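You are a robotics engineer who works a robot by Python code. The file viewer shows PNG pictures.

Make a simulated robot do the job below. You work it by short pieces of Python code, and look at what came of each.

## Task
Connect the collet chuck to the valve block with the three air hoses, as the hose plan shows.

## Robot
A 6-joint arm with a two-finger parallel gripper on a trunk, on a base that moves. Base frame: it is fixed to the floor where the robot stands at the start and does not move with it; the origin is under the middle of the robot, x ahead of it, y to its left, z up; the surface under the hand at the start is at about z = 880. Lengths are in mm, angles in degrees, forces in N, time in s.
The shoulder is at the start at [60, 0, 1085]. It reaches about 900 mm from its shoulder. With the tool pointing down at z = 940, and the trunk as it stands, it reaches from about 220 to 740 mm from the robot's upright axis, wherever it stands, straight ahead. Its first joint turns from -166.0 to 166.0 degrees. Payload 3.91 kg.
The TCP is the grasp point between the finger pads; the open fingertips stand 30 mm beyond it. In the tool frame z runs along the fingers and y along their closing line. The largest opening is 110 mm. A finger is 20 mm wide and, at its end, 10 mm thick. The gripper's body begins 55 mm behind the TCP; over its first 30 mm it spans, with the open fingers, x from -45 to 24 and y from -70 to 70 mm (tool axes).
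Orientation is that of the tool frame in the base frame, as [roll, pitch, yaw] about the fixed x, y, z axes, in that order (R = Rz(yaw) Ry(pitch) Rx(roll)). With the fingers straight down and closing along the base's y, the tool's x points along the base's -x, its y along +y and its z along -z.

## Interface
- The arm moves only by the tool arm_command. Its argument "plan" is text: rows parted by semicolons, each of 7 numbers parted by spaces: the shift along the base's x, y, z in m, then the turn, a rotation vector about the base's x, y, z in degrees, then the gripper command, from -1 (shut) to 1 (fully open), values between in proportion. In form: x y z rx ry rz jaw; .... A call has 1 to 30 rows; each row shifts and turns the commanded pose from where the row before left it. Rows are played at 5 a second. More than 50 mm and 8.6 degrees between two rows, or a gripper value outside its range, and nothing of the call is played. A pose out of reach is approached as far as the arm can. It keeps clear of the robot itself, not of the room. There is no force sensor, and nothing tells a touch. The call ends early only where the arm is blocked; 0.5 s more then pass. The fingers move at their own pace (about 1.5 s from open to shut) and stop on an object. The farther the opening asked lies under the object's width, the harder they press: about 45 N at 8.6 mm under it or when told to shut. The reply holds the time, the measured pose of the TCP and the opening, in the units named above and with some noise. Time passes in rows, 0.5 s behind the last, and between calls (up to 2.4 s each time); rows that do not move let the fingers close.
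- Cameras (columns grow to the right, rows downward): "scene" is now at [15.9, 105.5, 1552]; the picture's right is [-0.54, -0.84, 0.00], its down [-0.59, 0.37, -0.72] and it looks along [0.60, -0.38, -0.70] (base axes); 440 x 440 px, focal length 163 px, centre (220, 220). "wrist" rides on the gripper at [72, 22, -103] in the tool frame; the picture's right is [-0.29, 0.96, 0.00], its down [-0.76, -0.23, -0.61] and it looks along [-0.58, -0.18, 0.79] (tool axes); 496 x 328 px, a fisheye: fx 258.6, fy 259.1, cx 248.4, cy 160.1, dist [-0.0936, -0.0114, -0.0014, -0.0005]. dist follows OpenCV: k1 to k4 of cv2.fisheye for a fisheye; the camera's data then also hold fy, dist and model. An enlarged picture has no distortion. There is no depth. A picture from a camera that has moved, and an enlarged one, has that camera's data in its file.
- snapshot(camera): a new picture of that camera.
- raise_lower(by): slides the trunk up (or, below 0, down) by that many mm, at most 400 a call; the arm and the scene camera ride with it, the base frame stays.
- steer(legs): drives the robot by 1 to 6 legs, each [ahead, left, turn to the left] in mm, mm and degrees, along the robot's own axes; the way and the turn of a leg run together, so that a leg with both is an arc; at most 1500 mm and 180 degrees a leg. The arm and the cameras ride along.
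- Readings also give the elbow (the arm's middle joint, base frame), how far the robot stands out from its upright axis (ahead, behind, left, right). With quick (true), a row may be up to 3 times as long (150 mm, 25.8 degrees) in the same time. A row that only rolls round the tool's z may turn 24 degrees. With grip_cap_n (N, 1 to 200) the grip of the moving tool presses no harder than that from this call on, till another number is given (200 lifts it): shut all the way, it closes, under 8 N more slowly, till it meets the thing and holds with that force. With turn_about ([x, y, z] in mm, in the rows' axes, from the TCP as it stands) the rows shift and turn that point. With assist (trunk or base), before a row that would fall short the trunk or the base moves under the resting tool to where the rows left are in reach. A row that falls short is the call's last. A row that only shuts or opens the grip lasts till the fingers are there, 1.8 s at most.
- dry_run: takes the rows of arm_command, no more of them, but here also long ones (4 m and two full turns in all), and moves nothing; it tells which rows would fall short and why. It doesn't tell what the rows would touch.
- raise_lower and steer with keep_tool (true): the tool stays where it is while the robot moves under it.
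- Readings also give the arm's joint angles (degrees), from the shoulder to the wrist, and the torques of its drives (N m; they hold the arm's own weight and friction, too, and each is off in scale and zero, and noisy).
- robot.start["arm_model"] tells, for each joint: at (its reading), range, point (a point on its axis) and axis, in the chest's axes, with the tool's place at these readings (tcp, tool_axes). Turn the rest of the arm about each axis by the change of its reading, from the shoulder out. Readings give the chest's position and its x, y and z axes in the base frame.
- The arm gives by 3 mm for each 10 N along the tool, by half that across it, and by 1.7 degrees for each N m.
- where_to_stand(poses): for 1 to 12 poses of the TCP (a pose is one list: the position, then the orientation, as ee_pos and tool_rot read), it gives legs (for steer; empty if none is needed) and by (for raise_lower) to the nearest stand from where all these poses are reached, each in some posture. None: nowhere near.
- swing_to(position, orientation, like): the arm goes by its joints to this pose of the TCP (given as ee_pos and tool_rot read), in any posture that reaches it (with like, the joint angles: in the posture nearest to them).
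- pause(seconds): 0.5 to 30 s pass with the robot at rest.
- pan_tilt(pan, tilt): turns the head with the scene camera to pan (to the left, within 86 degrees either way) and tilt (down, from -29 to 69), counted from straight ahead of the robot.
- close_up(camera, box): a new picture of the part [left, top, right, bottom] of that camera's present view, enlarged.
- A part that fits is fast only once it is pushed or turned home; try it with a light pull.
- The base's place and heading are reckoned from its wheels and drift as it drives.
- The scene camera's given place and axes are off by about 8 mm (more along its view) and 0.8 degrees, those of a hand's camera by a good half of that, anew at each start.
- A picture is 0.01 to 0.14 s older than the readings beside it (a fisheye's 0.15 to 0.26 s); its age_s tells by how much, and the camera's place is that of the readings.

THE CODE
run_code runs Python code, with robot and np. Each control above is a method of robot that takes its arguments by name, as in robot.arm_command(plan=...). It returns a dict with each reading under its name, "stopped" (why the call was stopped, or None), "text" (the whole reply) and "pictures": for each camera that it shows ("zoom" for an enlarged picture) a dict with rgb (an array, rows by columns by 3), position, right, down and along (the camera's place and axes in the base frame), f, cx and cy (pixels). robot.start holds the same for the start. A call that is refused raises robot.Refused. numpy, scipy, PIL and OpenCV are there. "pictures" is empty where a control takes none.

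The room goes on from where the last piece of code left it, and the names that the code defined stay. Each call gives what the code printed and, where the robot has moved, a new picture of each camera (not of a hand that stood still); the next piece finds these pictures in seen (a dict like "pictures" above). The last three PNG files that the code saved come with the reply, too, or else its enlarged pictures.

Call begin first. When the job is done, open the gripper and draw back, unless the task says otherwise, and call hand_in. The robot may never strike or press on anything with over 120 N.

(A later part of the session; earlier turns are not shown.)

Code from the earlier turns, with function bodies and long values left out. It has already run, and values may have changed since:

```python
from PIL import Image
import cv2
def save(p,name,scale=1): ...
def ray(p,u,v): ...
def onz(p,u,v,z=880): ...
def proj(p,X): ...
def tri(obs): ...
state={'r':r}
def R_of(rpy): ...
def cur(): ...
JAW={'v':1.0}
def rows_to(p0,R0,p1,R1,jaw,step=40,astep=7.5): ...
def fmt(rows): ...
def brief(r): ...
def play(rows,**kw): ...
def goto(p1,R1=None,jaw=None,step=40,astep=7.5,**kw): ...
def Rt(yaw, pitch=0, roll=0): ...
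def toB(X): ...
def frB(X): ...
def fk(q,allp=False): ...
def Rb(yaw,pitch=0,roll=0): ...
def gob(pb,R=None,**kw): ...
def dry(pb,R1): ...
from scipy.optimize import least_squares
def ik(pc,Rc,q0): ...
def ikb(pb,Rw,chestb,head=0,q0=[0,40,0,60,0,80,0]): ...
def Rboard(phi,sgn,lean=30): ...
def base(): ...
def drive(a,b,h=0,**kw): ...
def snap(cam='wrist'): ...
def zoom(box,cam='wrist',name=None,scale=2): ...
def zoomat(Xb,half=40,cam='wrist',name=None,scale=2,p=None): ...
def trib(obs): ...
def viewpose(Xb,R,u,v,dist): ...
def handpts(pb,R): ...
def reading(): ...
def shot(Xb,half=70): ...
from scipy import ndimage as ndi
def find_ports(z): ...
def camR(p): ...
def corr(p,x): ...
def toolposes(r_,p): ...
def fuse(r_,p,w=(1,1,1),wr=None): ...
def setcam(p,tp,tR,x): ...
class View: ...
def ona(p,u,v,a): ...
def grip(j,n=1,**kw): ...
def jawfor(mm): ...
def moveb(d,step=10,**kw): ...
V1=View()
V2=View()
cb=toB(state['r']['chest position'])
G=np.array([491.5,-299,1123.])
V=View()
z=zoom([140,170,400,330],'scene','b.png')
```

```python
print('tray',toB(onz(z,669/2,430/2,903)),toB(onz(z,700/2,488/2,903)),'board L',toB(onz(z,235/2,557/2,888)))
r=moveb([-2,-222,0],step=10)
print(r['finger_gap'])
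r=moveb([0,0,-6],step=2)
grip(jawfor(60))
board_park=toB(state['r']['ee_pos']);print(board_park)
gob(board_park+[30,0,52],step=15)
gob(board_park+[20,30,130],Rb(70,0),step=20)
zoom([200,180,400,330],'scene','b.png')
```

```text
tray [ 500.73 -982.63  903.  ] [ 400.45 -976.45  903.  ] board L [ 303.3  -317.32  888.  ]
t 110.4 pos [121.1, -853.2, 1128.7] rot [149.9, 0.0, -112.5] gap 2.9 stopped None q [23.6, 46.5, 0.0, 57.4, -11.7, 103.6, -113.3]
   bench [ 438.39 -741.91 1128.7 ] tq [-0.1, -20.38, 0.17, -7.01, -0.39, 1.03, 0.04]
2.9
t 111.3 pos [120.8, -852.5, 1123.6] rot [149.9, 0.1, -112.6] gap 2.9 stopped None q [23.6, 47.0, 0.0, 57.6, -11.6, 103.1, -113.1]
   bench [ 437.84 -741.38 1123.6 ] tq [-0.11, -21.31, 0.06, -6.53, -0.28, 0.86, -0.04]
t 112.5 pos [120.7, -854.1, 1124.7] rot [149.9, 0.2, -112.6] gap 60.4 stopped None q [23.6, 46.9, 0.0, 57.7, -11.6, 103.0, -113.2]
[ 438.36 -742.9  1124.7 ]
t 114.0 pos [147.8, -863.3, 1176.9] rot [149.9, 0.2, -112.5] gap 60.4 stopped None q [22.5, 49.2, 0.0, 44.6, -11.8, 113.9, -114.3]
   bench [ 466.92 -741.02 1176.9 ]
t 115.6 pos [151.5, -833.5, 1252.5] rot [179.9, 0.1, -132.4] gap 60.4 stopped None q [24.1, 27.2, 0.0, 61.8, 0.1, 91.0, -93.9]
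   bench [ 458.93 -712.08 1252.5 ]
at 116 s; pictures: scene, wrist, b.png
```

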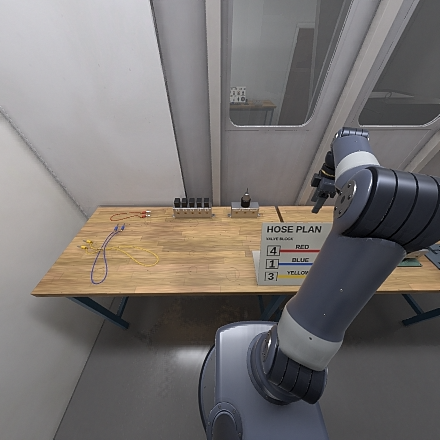

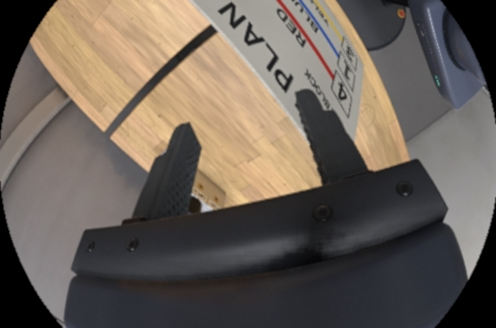

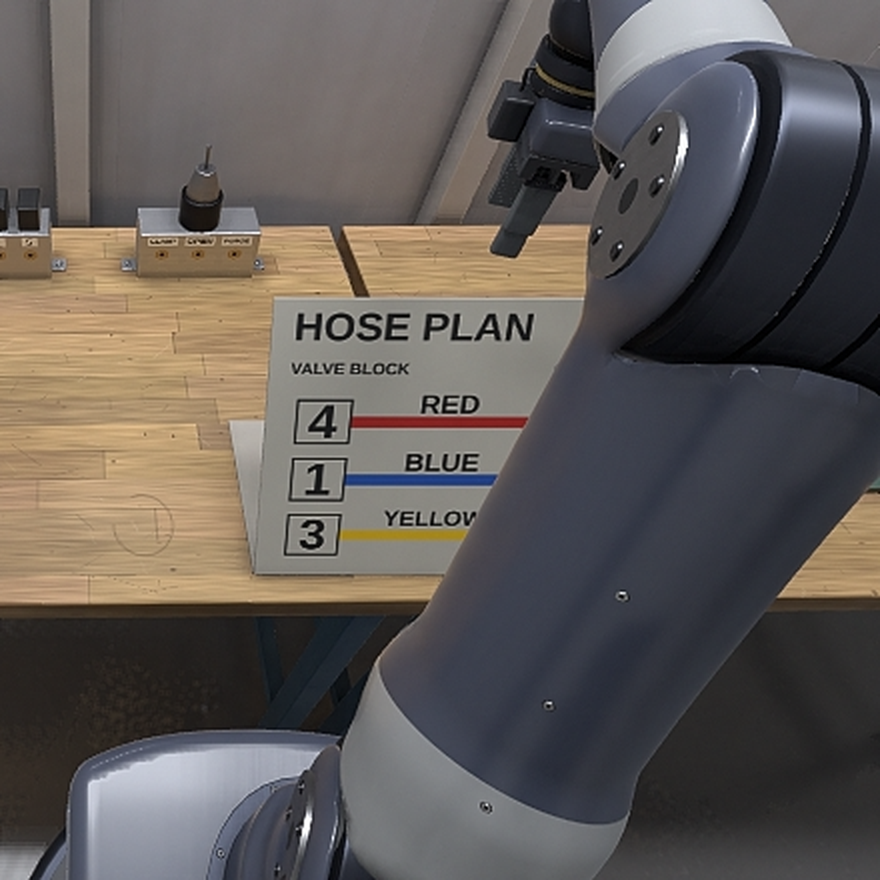

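```python
gob([470,-560,1250],Rb(20,5),jaw=1)
drive(-40,-20,0)
drive(62,-20,0)
gob([560,130,1120],Rb(10,10))
V=View();save(V.p,'a.png',2)
zs9=zoom([110,190,290,330],'scene','b.png')
```

```text
t 118.0 pos [220.6, -699.3, 1250.8] rot [-179.9, 4.8, 177.4] gap 110.0 stopped None q [6.6, 20.6, 0.0, 71.6, 2.1, 83.5, -26.3]
   bench [ 471.42 -561.65 1250.8 ]
t 121.0 pos [414.8, -228.3, 1250.1] rot [-180.0, 4.7, 177.8] gap 110.0 stopped None q [6.6, 20.6, 0.0, 71.6, 2.1, 83.4, -26.4]
   base [-39.27 -17.56   0.9 ] tcp [ 470.59  -52.18 1250.1 ]
t 122.5 pos [503.5, -273.6, 1249.2] rot [-180.0, 4.8, 177.0] gap 110.0 stopped None q [6.6, 20.6, 0.0, 71.6, 2.1, 83.5, -26.4]
   base [ 61.47 -16.97   0.  ] tcp [ 569.88  -60.09 1249.2 ]
t 124.2 pos [564.9, -95.1, 1119.7] rot [-179.9, 10.2, 167.6] gap 110.0 stopped None q [-19.0, 25.6, 0.0, 88.5, -2.0, 55.8, 9.8]
   bench [ 558.29  128.32 1119.7 ]
at 125 s; pictures: scene, wrist, a.png, b.png
```

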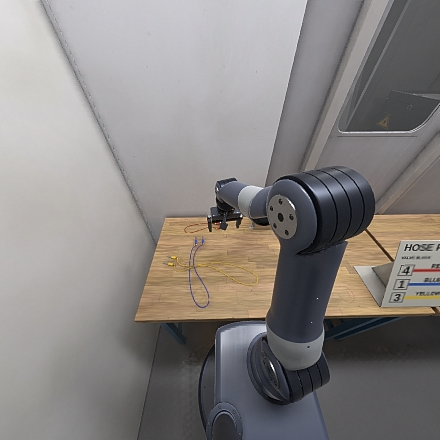

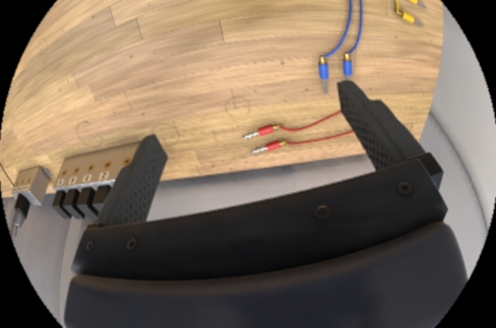

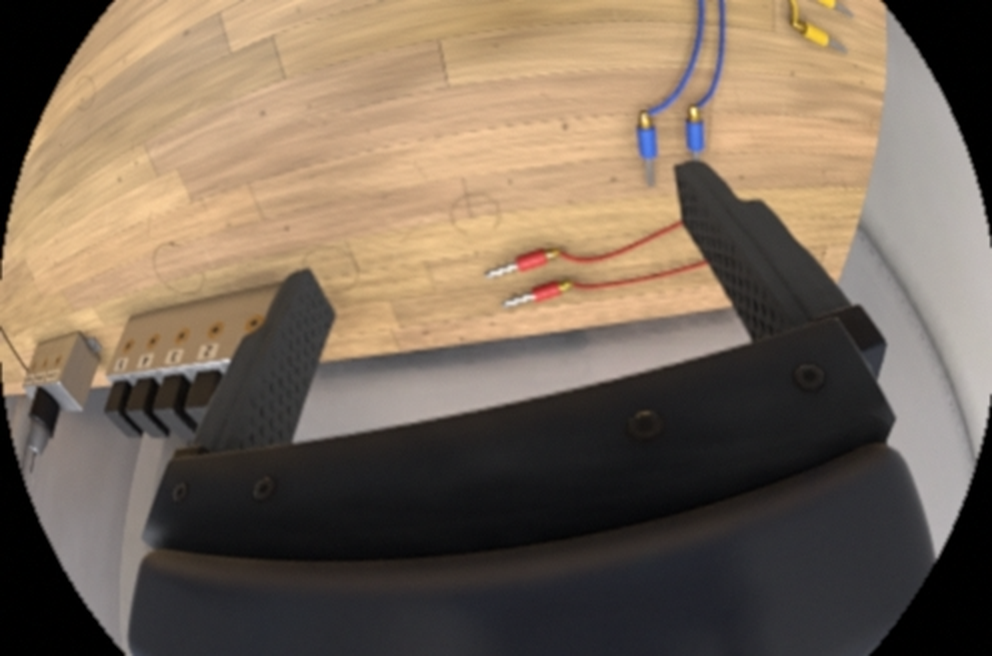

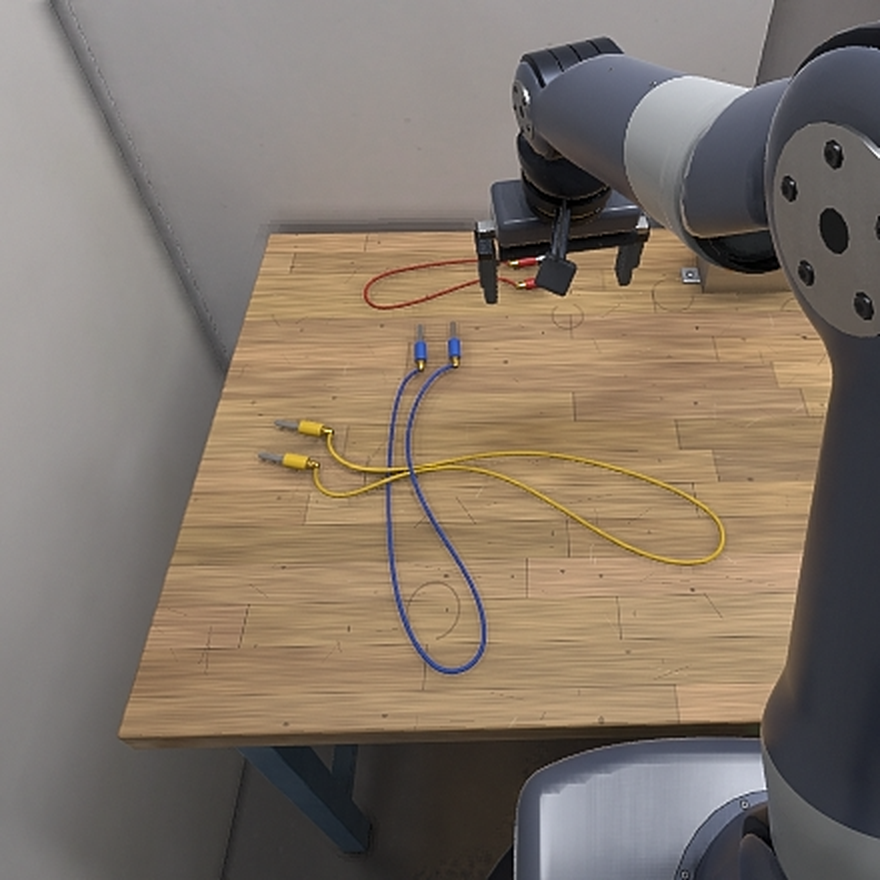

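```python
for n,uv in [('blue tip1',(452,322)),('blue rear1',(456,366)),('blue tip2',(421,325)),('blue rear2',(421,372)),('cross',(400,472)),('y tip1',(276,423)),('y rear1',(332,432)),('y tip2',(260,456)),('y rear2',(318,465))]:
    print(n,toB(onz(zs9,uv[0]/2,uv[1]/2,888)))
gob([555,215,1010],Rb(0,8))
V=View();save(V.p,'a.png',2)
zb=V.at([665,190,888],45,'b.png')
zc=V.at([530,240,885],45,'c.png')
```

```text
blue tip1 [684.09 237.   888.  ]
blue rear1 [621.13 227.81 888.  ]
blue tip2 [679.6  272.72 888.  ]
blue rear2 [613.01 265.87 888.  ]
cross [491.59 274.32 888.  ]
y tip1 [547.99 410.91 888.  ]
y rear1 [537.21 350.37 888.  ]
y tip2 [509.41 418.2  888.  ]
y rear2 [499.32 357.54 888.  ]
t 126.6 pos [598.5, -15.2, 1011.6] rot [-179.9, 7.7, 157.4] gap 110.0 stopped None q [-29.5, 41.2, 0.0, 85.2, -5.3, 46.9, 33.0]
   bench [ 558.76  214.99 1011.6 ]
at 127 s; pictures: scene, wrist, a.png, b.png, c.png
```

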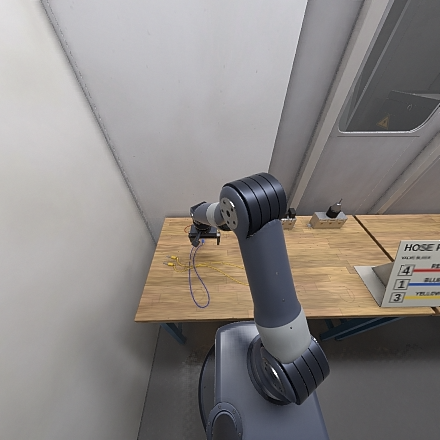

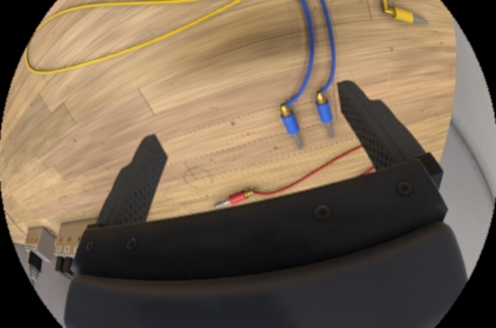

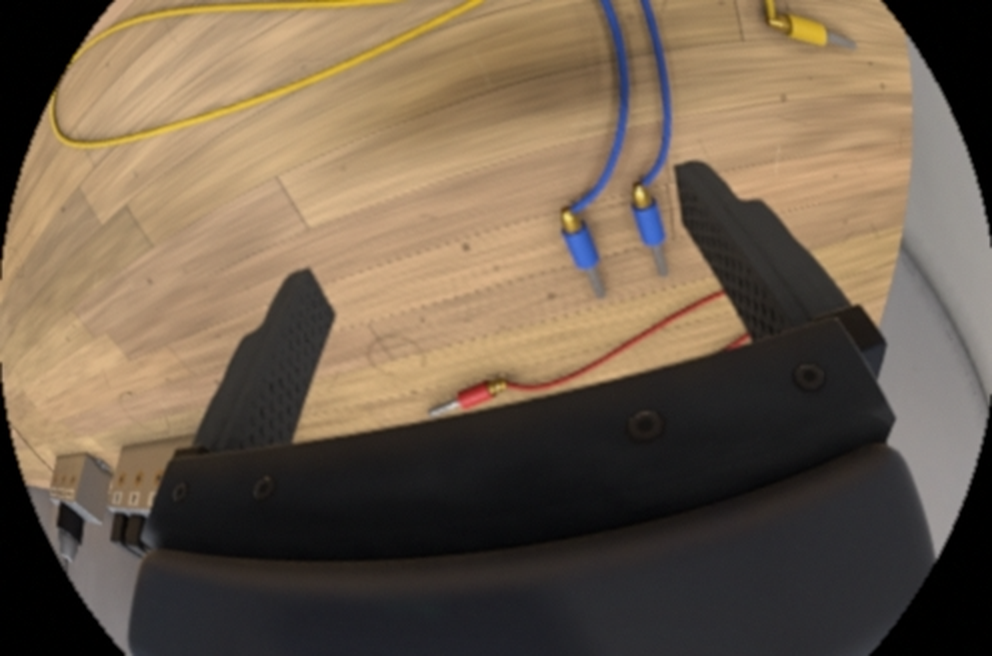

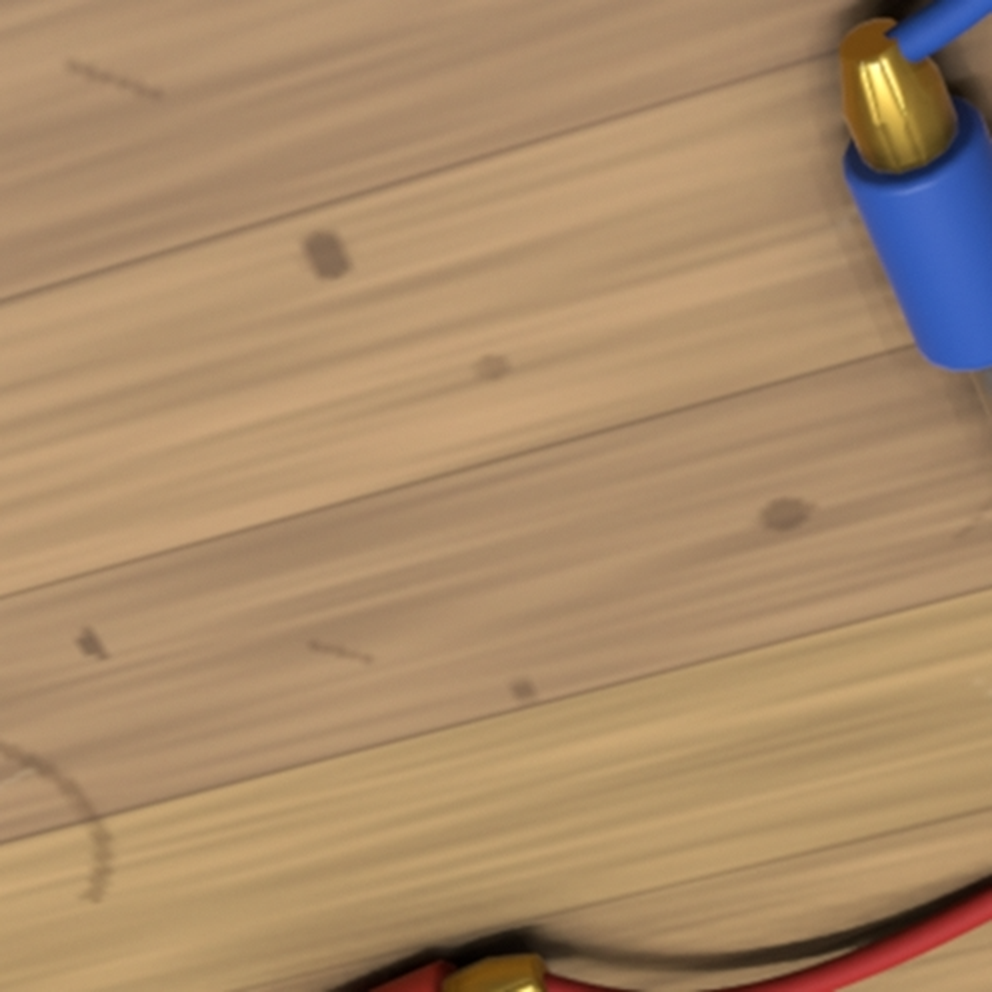

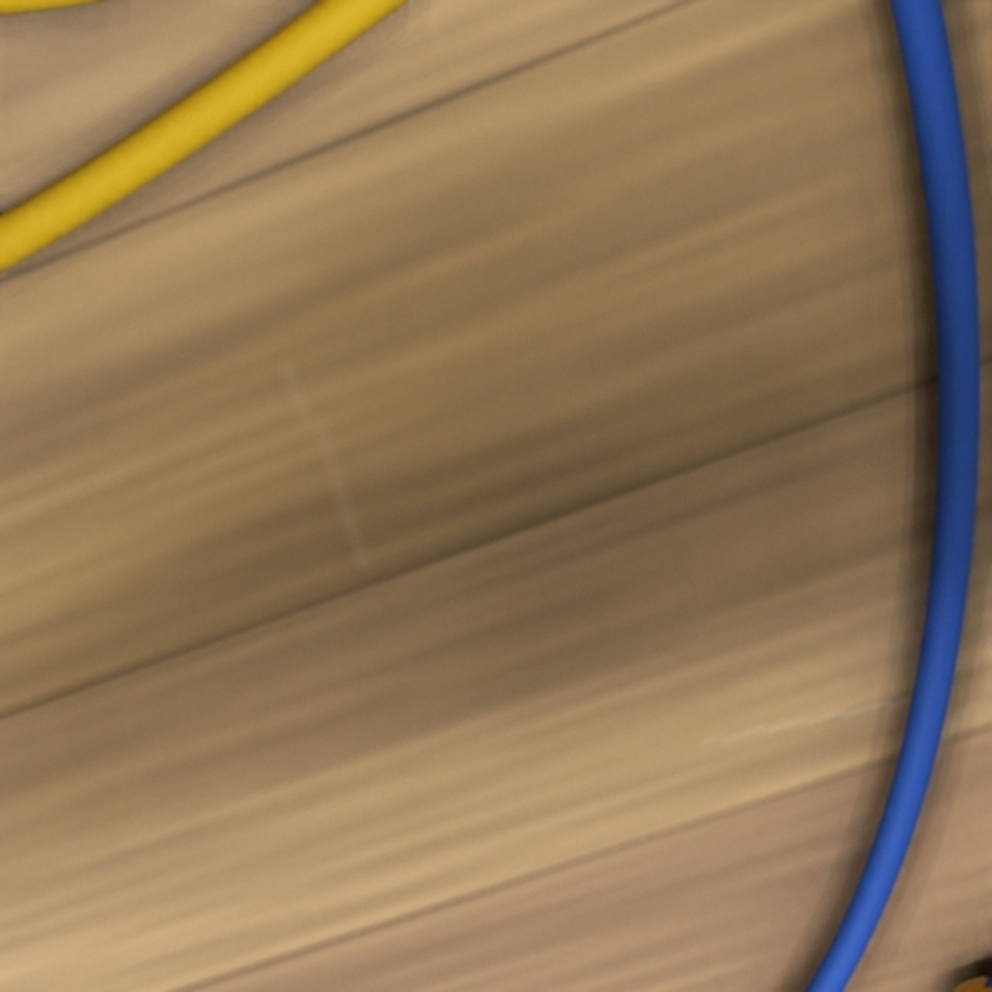

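```python
VA=V;zA=V.at([650,250,888],42,'a.png')
gob([490,300,1010],Rb(-30,5))
VB=View();zB=VB.at([650,250,888],42,'b.png');zc=VB.at([492,272,885],42,'c.png')
```

```text
t 128.6 pos [565.5, 90.6, 1008.8] rot [180.0, 4.9, 127.1] gap 110.0 stopped None q [-42.7, 42.3, 0.0, 83.6, -5.9, 52.6, 76.5]
   bench [ 487.78  300.11 1008.8 ]
at 129 s; pictures: scene, wrist, a.png, b.png, c.png
```

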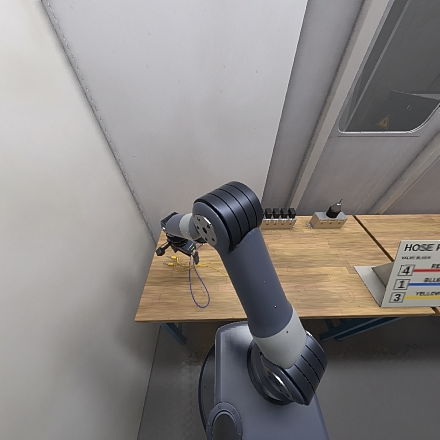

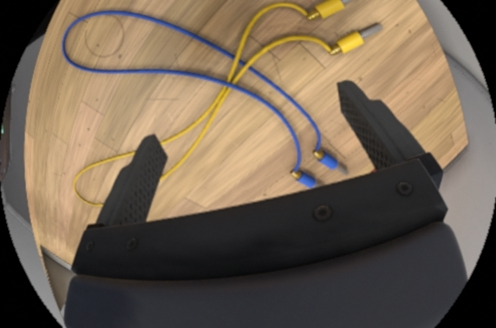

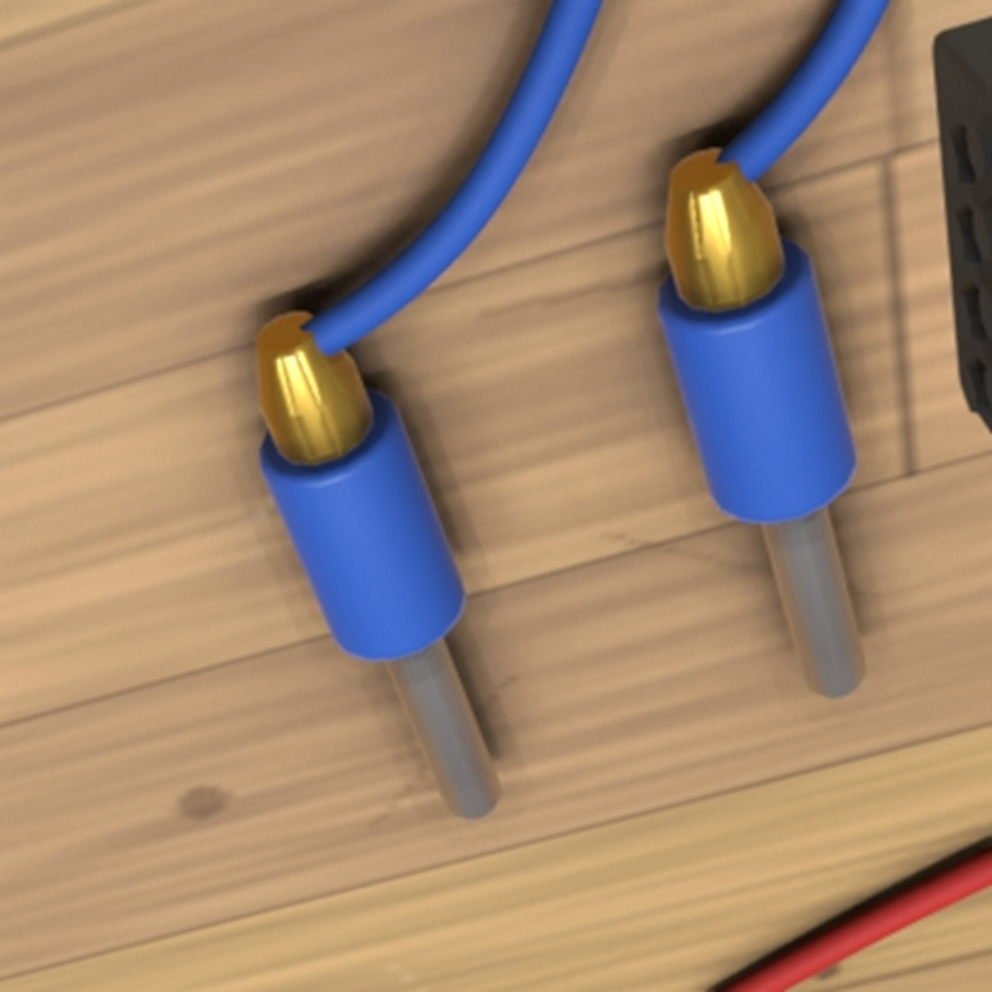

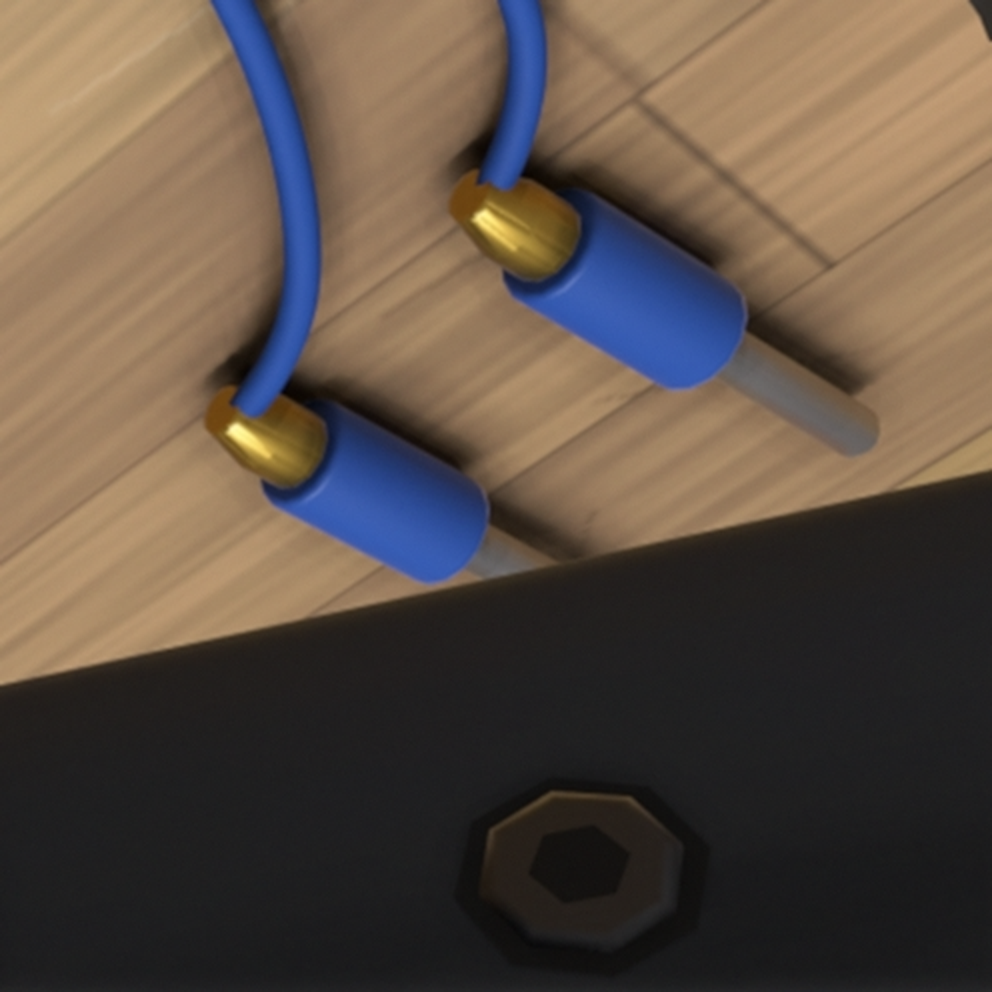

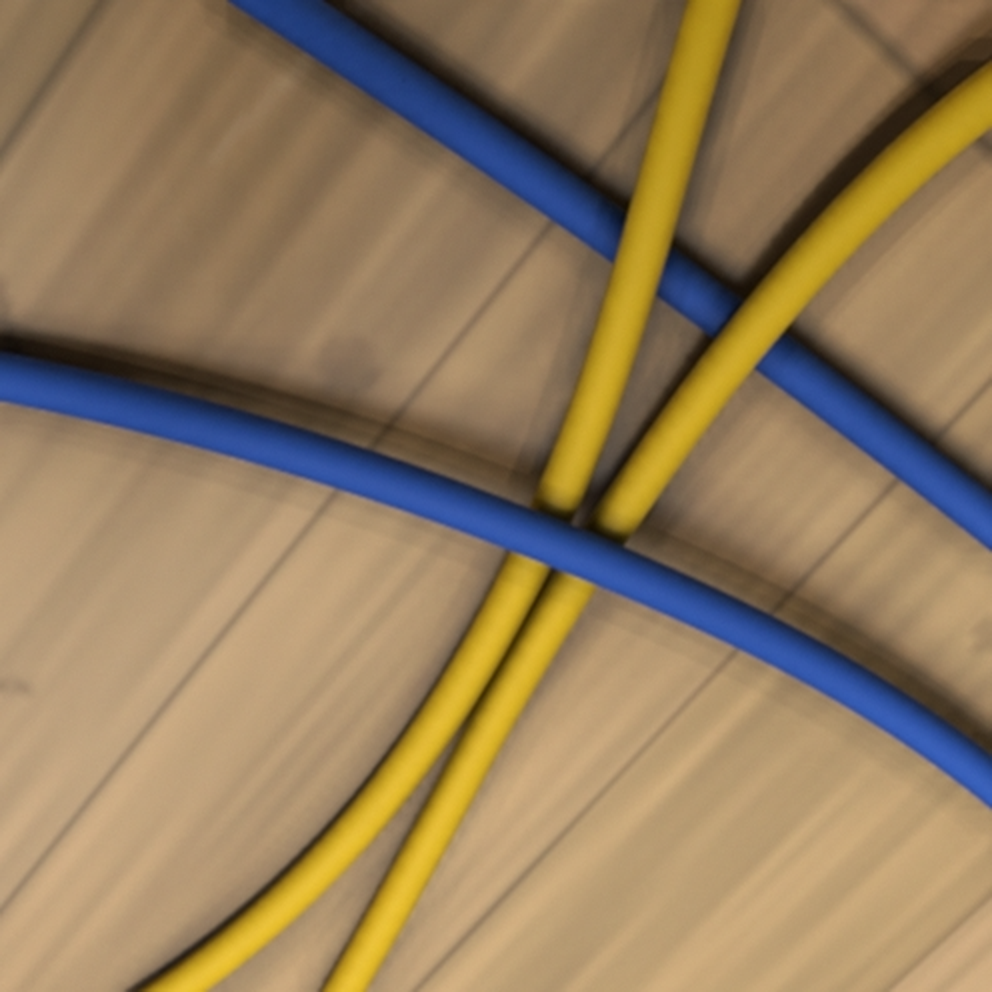

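```python
def hsv(z): return cv2.cvtColor(z['rgb'],cv2.COLOR_RGB2HSV).astype(int)
def cmask(z,c):
    h=hsv(z);H,S,Vv=h[...,0],h[...,1],h[...,2]
    if c=='blue': m=(H>100)&(H<125)&(S>95)&(Vv>35)
    if c=='red': m=((H>170)|(H<5))&(S>130)&(Vv>45)
    if c=='yellow': m=(H>19)&(H<32)&(S>170)&(Vv>80)
    if c=='grey': m=(S<62)&(Vv>60)
    return m
def comp(m,u,v,op=0):
    if op: m=cv2.morphologyEx(m.astype(np.uint8),cv2.MORPH_OPEN,cv2.getStructuringElement(cv2.MORPH_ELLIPSE,(op,op)))>0
    lab,n=ndi.label(m);d,(iy,ix)=ndi.distance_transform_edt(lab==0,return_indices=True)
    v=int(np.clip(v,0,m.shape[0]-1));u=int(np.clip(u,0,m.shape[1]-1))
    return lab==lab[iy[v,u],ix[v,u]]
THS=np.radians(np.arange(0,360,10));DIRS=np.stack([np.cos(THS),np.sin(THS)],1)
def supp(P): return (P@DIRS.T).max(0)
def msupp(m):
    y,x=np.nonzero(m);return supp(np.stack([x,y],1)+.5)+.5
PH=np.radians(np.arange(0,360,7.5))
def circ(c,d,r):
    e1=np.cross(d,[0.01,0.02,1.]);e1/=np.linalg.norm(e1);e2=np.cross(d,e1)
    return c+r*(np.cos(PH)[:,None]*e1+np.sin(PH)[:,None]*e2)
def dirb(yaw,el=0):
    y,e=np.radians([yaw,el]);return np.array([np.cos(y)*np.cos(e),np.sin(y)*np.cos(e),np.sin(e)])
def cyl(z,cb_,db,s0,s1,r):
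    c=frB(cb_);d=frB(db);return proj(z,np.r_[circ(c+s0*d,d,r),circ(c+s1*d,d,r)])
mA1=comp(cmask(zA,'blue'),180,270,5);mA2=comp(cmask(zA,'blue'),380,200,5);mB1=comp(cmask(zB,'blue'),195,250,5);mB2=comp(cmask(zB,'blue'),320,150,5)
def f(x):
    o=[]
    for z,m,k in [(zA,mA1,0),(zB,mB1,0),(zA,mA2,1),(zB,mB2,1)]:
        y=x[2+5*k:7+5*k];o.append(supp(cyl(z,y[:3],dirb(y[3],y[4]),-x[1]/2,x[1]/2,x[0]))-msupp(m))
    return np.concatenate(o)
s=least_squares(f,[8,26,645,230,888,5,0,640,268,888,5,0],loss='soft_l1');print(s.x,np.sqrt(np.mean(s.fun**2)))
def draw(z,items,name,scale=2):
    im=cv2.resize(z['rgb'],None,fx=scale,fy=scale,interpolation=cv2.INTER_CUBIC)
    for P,col in items:
        P=np.array(P)*scale
        if len(P)>2: cv2.polylines(im,[(cv2.convexHull(P.astype(np.float32))*16).astype(np.int32)],True,col,1,cv2.LINE_AA,4)
        else:
            for u,v in P: cv2.drawMarker(im,(int(u),int(v)),col,cv2.MARKER_CROSS,16,1)
    Image.fromarray(im).save(name)
for z,n in ((zA,'a.png'),(zB,'b.png')):
    it=[]
    for k in (0,1):
        y=s.x[2+5*k:7+5*k];d=dirb(y[3],y[4]);L=s.x[1]/2
        it+=[(cyl(z,y[:3],d,-L,L,s.x[0]),(0,255,0)),(cyl(z,y[:3],d,L,L+28,3.5),(255,0,0))]
    draw(z,it,n)
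blue=s.x.copy()
```

```text
[  6.79  21.94 648.19 241.27 885.85   6.7    1.37 643.64 279.9  885.69   6.49   2.11] 1.8487076894422598
at 129 s; pictures: a.png, b.png
```

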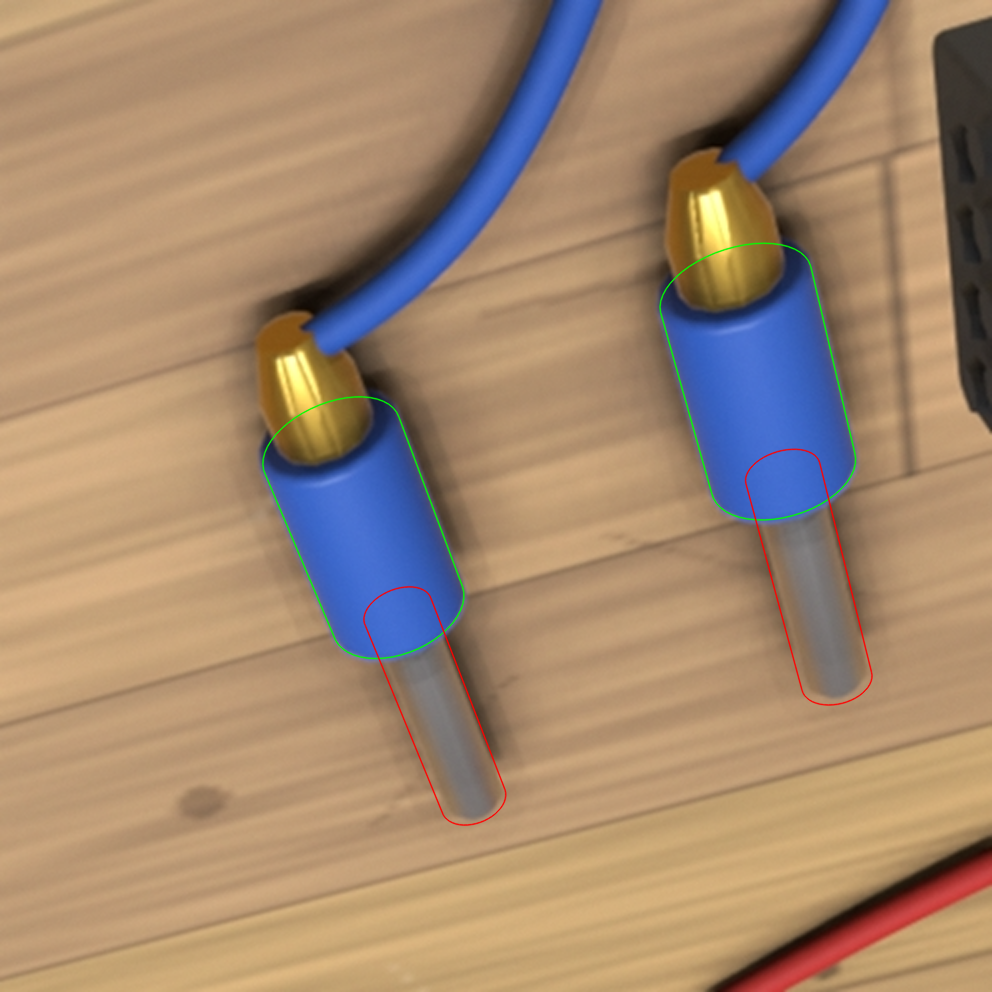

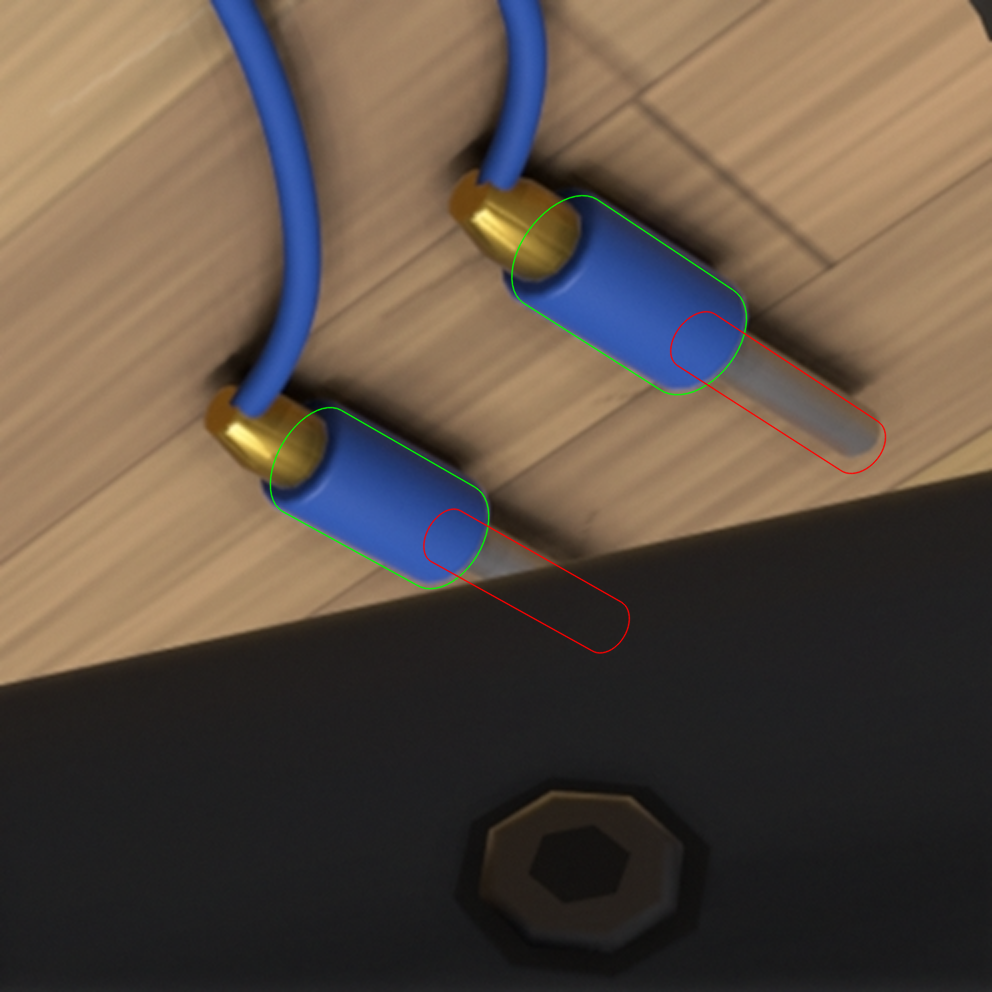

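```python
cb=toB(state['r']['chest position']);print(cb)
gob([560,100,1080],Rb(0,15))
vv=[]
for yw,pt,rl,u,v,d in [(-25,20,0,248,90,290),(0,20,0,248,100,260),(20,22,0,250,90,290)]:
    R=Rb(yw,pt,rl);pb=viewpose([748,-175,930],R,u,v,d);H=handpts(pb,R);print(H[:,0].max())
    assert H[:,0].max()<735
    gob(pb,R);V=View();z=V.at([748,-175,945],125);vv.append((V,z));print(find_ports(z))
for (V,z),n in zip(vv,'abc'): save(z,n+'.png',2)
```

```text
[  61.67  -14.83 1144.7 ]
t 131.4 pos [555.2, -122.6, 1075.6] rot [179.9, 15.3, 157.7] gap 110.0 stopped None q [-16.7, 26.8, 0.0, 96.6, -6.2, 42.0, 20.4]
   bench [ 559.85   99.2  1075.6 ]
724.3087022368316
t 134.0 pos [573.3, -377.7, 1080.2] rot [-179.9, 20.0, 132.8] gap 110.0 stopped None q [9.6, 39.4, 0.0, 76.5, -7.3, 45.1, 19.4]
   bench [ 674.2  -129.56 1080.2 ]
[(338.74566706972996, 137.89066908504634, 59.78313253012048)]
697.5152361824954
t 135.8 pos [559.7, -411.7, 1047.0] rot [-179.9, 19.7, 157.1] gap 110.0 stopped None q [16.9, 43.3, 0.0, 76.1, 8.1, 41.9, -21.8]
   bench [ 674.65 -166.17 1047.  ]
[(371.68972582203423, 194.21341239964022, 71.63961813842481), (301.6846894138232, 216.7301837270341, 63.500000000000014), (236.88743290943376, 237.56505971664814, 55.894594594594594), (176.7659920300663, 256.8706418449855, 49.75762624967956), (120.85393487350295, 274.904008102426, 43.993764614185494)]
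702.7775200989656
t 137.3 pos [531.9, -435.8, 1074.0] rot [179.8, 22.3, 177.9] gap 110.0 stopped None q [24.3, 41.8, 0.0, 74.2, 20.5, 49.8, -56.1]
   bench [ 658.18 -199.08 1074.  ]
[(355.821224628258, 217.7597293680858, 40.015837104072396), (299.665278211199, 219.87113821689752, 43.27833235466823), (241.4335215817583, 222.03603051275098, 46.628367234744374), (180.99810392649735, 224.26627372800553, 49.67491926803014), (118.21313722255358, 226.62763486846285, 51.77332457293035)]
at 138 s; pictures: scene, wrist, a.png, b.png, c.png
```

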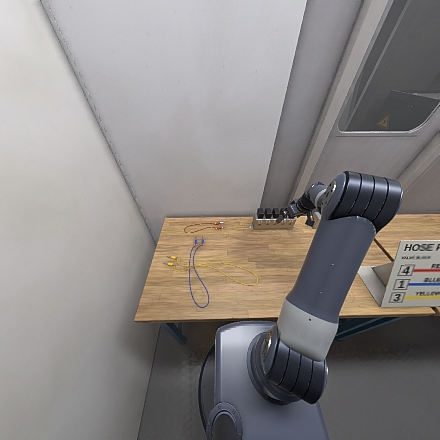

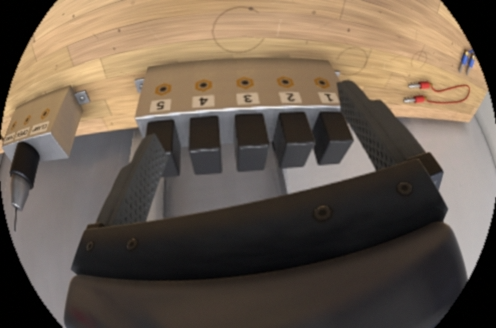

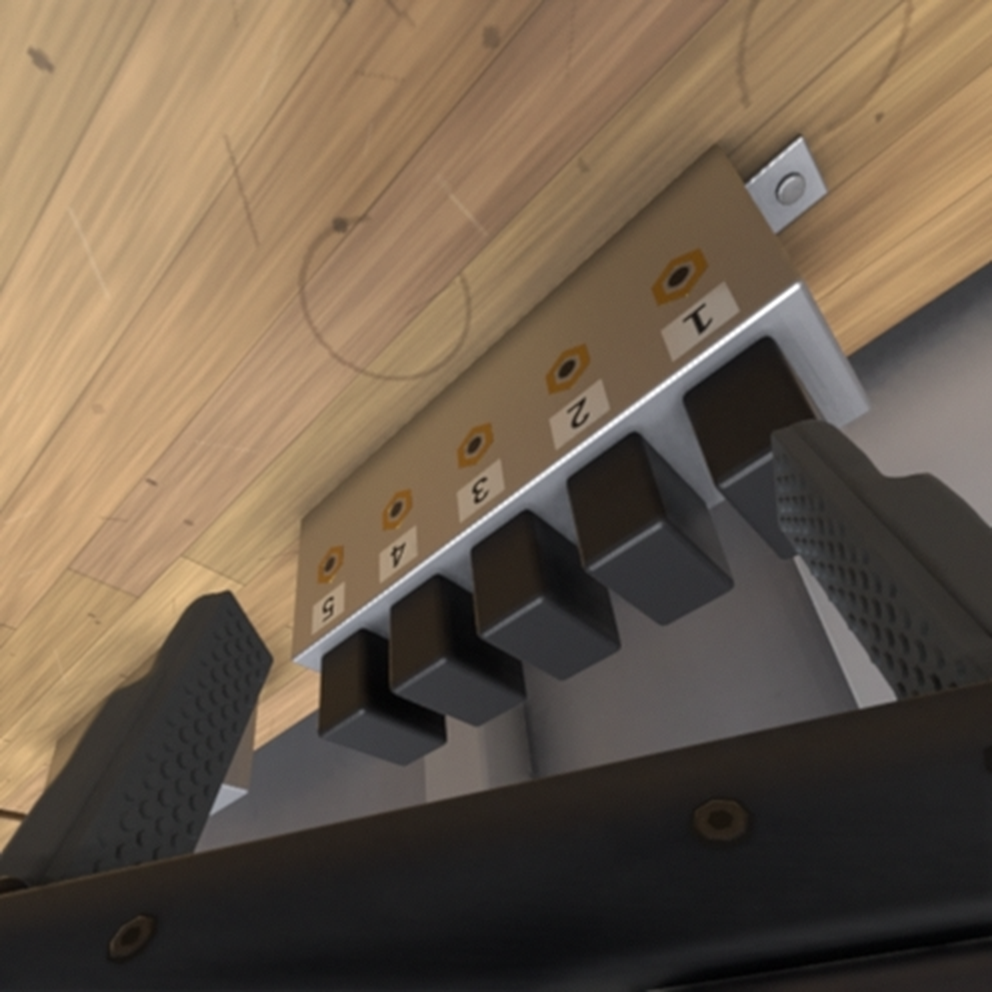

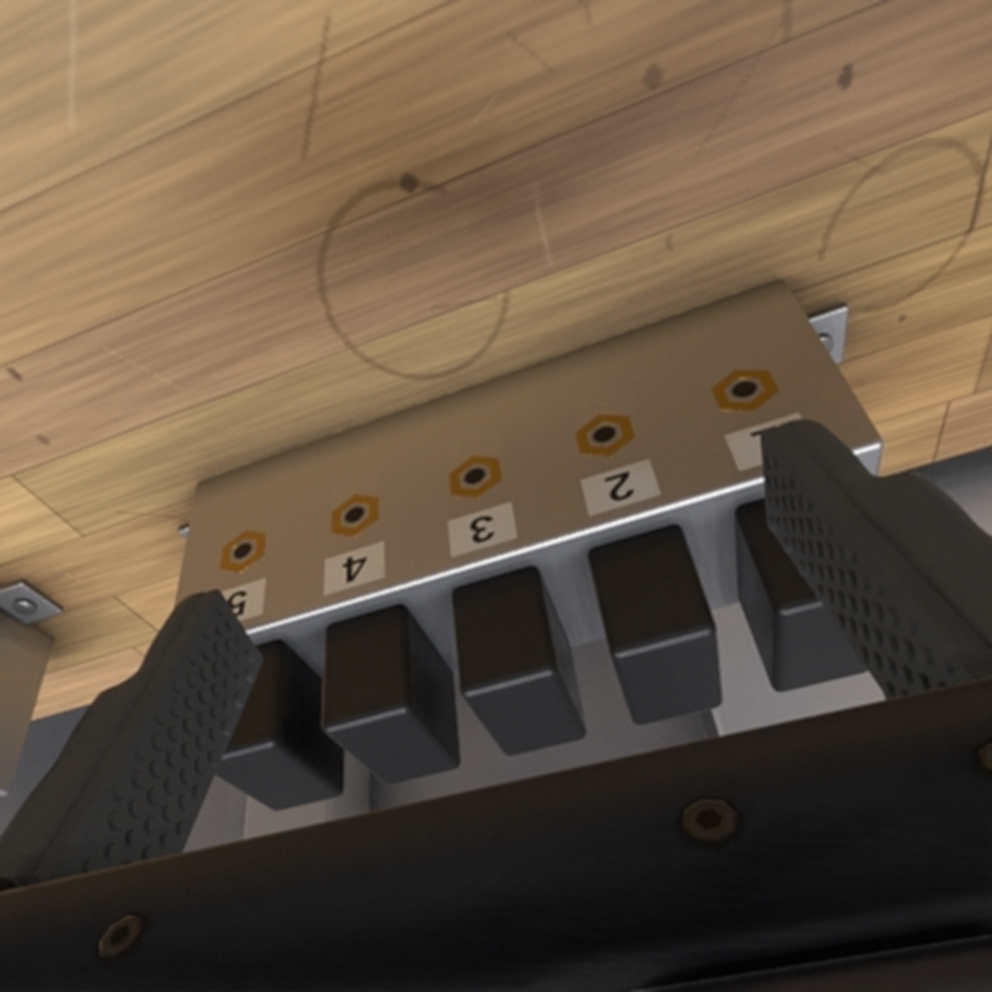

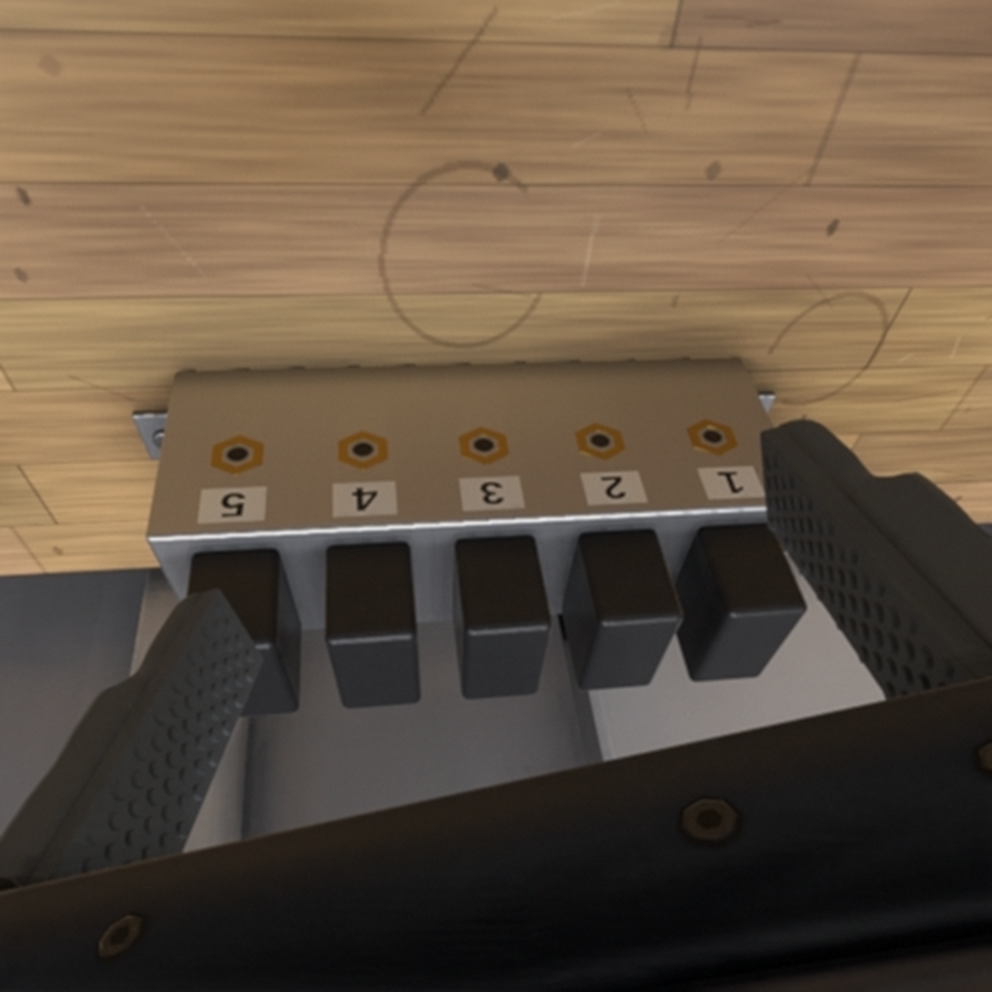

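```python
def refine(z,u,v,rad):
    g=ndi.gaussian_filter(z['rgb'].astype(float).mean(2),0.6);yy,xx=np.mgrid[:g.shape[0],:g.shape[1]]
    gs=ndi.gaussian_filter(g,rad*0.35);m=(xx+.5-u)**2+(yy+.5-v)**2<(1.6*rad)**2
    iy,ix=np.unravel_index(np.argmin(np.where(m,gs,1e9)),g.shape);u,v=ix+.5,iy+.5
    for it in range(3):
        d2=(xx+.5-u)**2+(yy+.5-v)**2;m=d2<(1.5*rad)**2
        lo=np.percentile(g[m],5);hi=np.percentile(g[m],75)
        w=np.clip((lo+0.55*(hi-lo)-g)/(0.3*(hi-lo)),0,1)*m
        u=(w*(xx+.5)).sum()/w.sum();v=(w*(yy+.5)).sum()/w.sum()
    return u,v
g0=[[(679,276),(567,369),(475,445),(397,509),(330,564)],[(744,389),(604,434),(475,476),(354,514),(242,550)],[(712,436),(600,440),(483,445),(363,449),(237,454)]]
valve=[]
for k in range(5):
    X,res_=trib([(z,*refine(z,g[k][0]/2,g[k][1]/2,6)) for (V,z),g in zip(vv,g0)]);valve.append(X);print(k+1,X,res_)
valve=np.array(valve)
z1,z2,z3=[z for V,z in vv]
print('sol',trib([(z1,583/2,570/2),(z2,611/2,648/2),(z3,598/2,622/2)]))
print('top',trib([(z1,801/2,284/2),(z2,880/2,445/2)]))
print('knot',trib([(z1,340/2,225/2),(z2,408/2,183/2),(z3,501/2,172/2)]))
print('knot',trib([(z2,846/2,76/2),(z3,832/2,227/2)]))
print('bottom',ona(z2,782/2,280/2,valve[0,0]),ona(z2,198/2,482/2,valve[4,0]))
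```

```text
1 [737.64 -88.35 930.53] [0.64 0.1  0.61]
2 [ 738.38 -133.22  930.62] [0.7  0.15 0.58]
3 [ 738.99 -178.04  930.84] [0.71 0.2  0.6 ]
4 [ 739.87 -222.87  930.72] [0.82 0.2  0.63]
5 [ 740.32 -267.58  931.21] [0.78 0.26 0.61]
sol (array([ 746.64, -147.67, 1008.  ]), array([0.39, 1.25, 1.13]))
top (array([739.23, -61.48, 967.03]), array([0.3, 0.3]))
knot (array([ 668.87, -171.36,  880.81]), array([0.78, 0.21, 0.59]))
knot (array([685.54, -45.19, 878.78]), array([0.36, 0.36]))
bottom [737.64 -61.85 882.88] [ 740.32 -292.84  884.33]
at 138 s; pictures: none, as the robot has not moved
```

```python
def here():
    V=View();return V
def step_to(V,pb,R,step=10,astep=4,**kw):
    r=play(rows_to(V.tp,V.tR,frB(pb),R,JAW['v'],step,astep),**kw)
    t=[l for l in r['text'].split('\n') if 'reach' in l or 'block' in l or 'short' in l]
    if t:print(t)
    return r
def servo(pb,R,tol=0.5,atol=0.35,n=3,step=10,astep=4):
    V=View()
    for i in range(n):
        e=np.array(pb)-V.tb;ea=(R*V.tR.inv()).magnitude()*57.3
        if np.linalg.norm(e)<tol and ea<atol:break
        r=step_to(V,pb,R,step,astep);V=View()
        if r['stopped']:break
    print('servo',V.tb,'err',V.tb-pb,round((R*V.tR.inv()).magnitude()*57.3,2),'gap',V.r['finger_gap'],'q',V.r['joint angles'])
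    return V
PITCH=20
RS,LS,rs,Lst=6.8,23.,3.0,27.
def grasp_pose(c,yaw,ztab=880.3,pitch=None,s=-0.5):
    pitch=PITCH if pitch is None else pitch
    R=Rb(yaw,pitch);tip=np.array(c,float)+s*dirb(yaw);tip[2]=ztab+0.5+10*np.sin(np.radians(pitch))
    return toB(frB(tip)-R.apply([0,0,30])),R
gp,gR=grasp_pose(blue[2:5],blue[5]);print(gp,ikb(gp,gR,cb))
gob([600,50,1060],Rb(5,20),jaw=jawfor(60))
gob(gp+[-15,0,55],gR)
V=View();z=V.at(blue[2:5],42,'a.png')
```

```text
[637.5  240.02 912.41] (array([-28.97,  58.06,   0.  ,  76.73, -16.29,  27.57,  35.56]), np.float64(2.4457698069551583e-13))
t 139.6 pos [574.1, -182.3, 1057.9] rot [179.9, 20.3, 162.6] gap 59.8 stopped None q [-8.6, 30.6, 0.0, 95.7, -2.0, 33.4, 4.9]
   bench [ 600.16   51.28 1057.9 ]
t 141.8 pos [666.6, -17.8, 966.2] rot [179.8, 19.7, 164.1] gap 59.8 stopped None q [-29.8, 50.3, 0.0, 80.2, -14.4, 31.8, 34.1]
   bench [622.67 238.65 966.2 ]
at 142 s; pictures: scene, wrist, a.png
```

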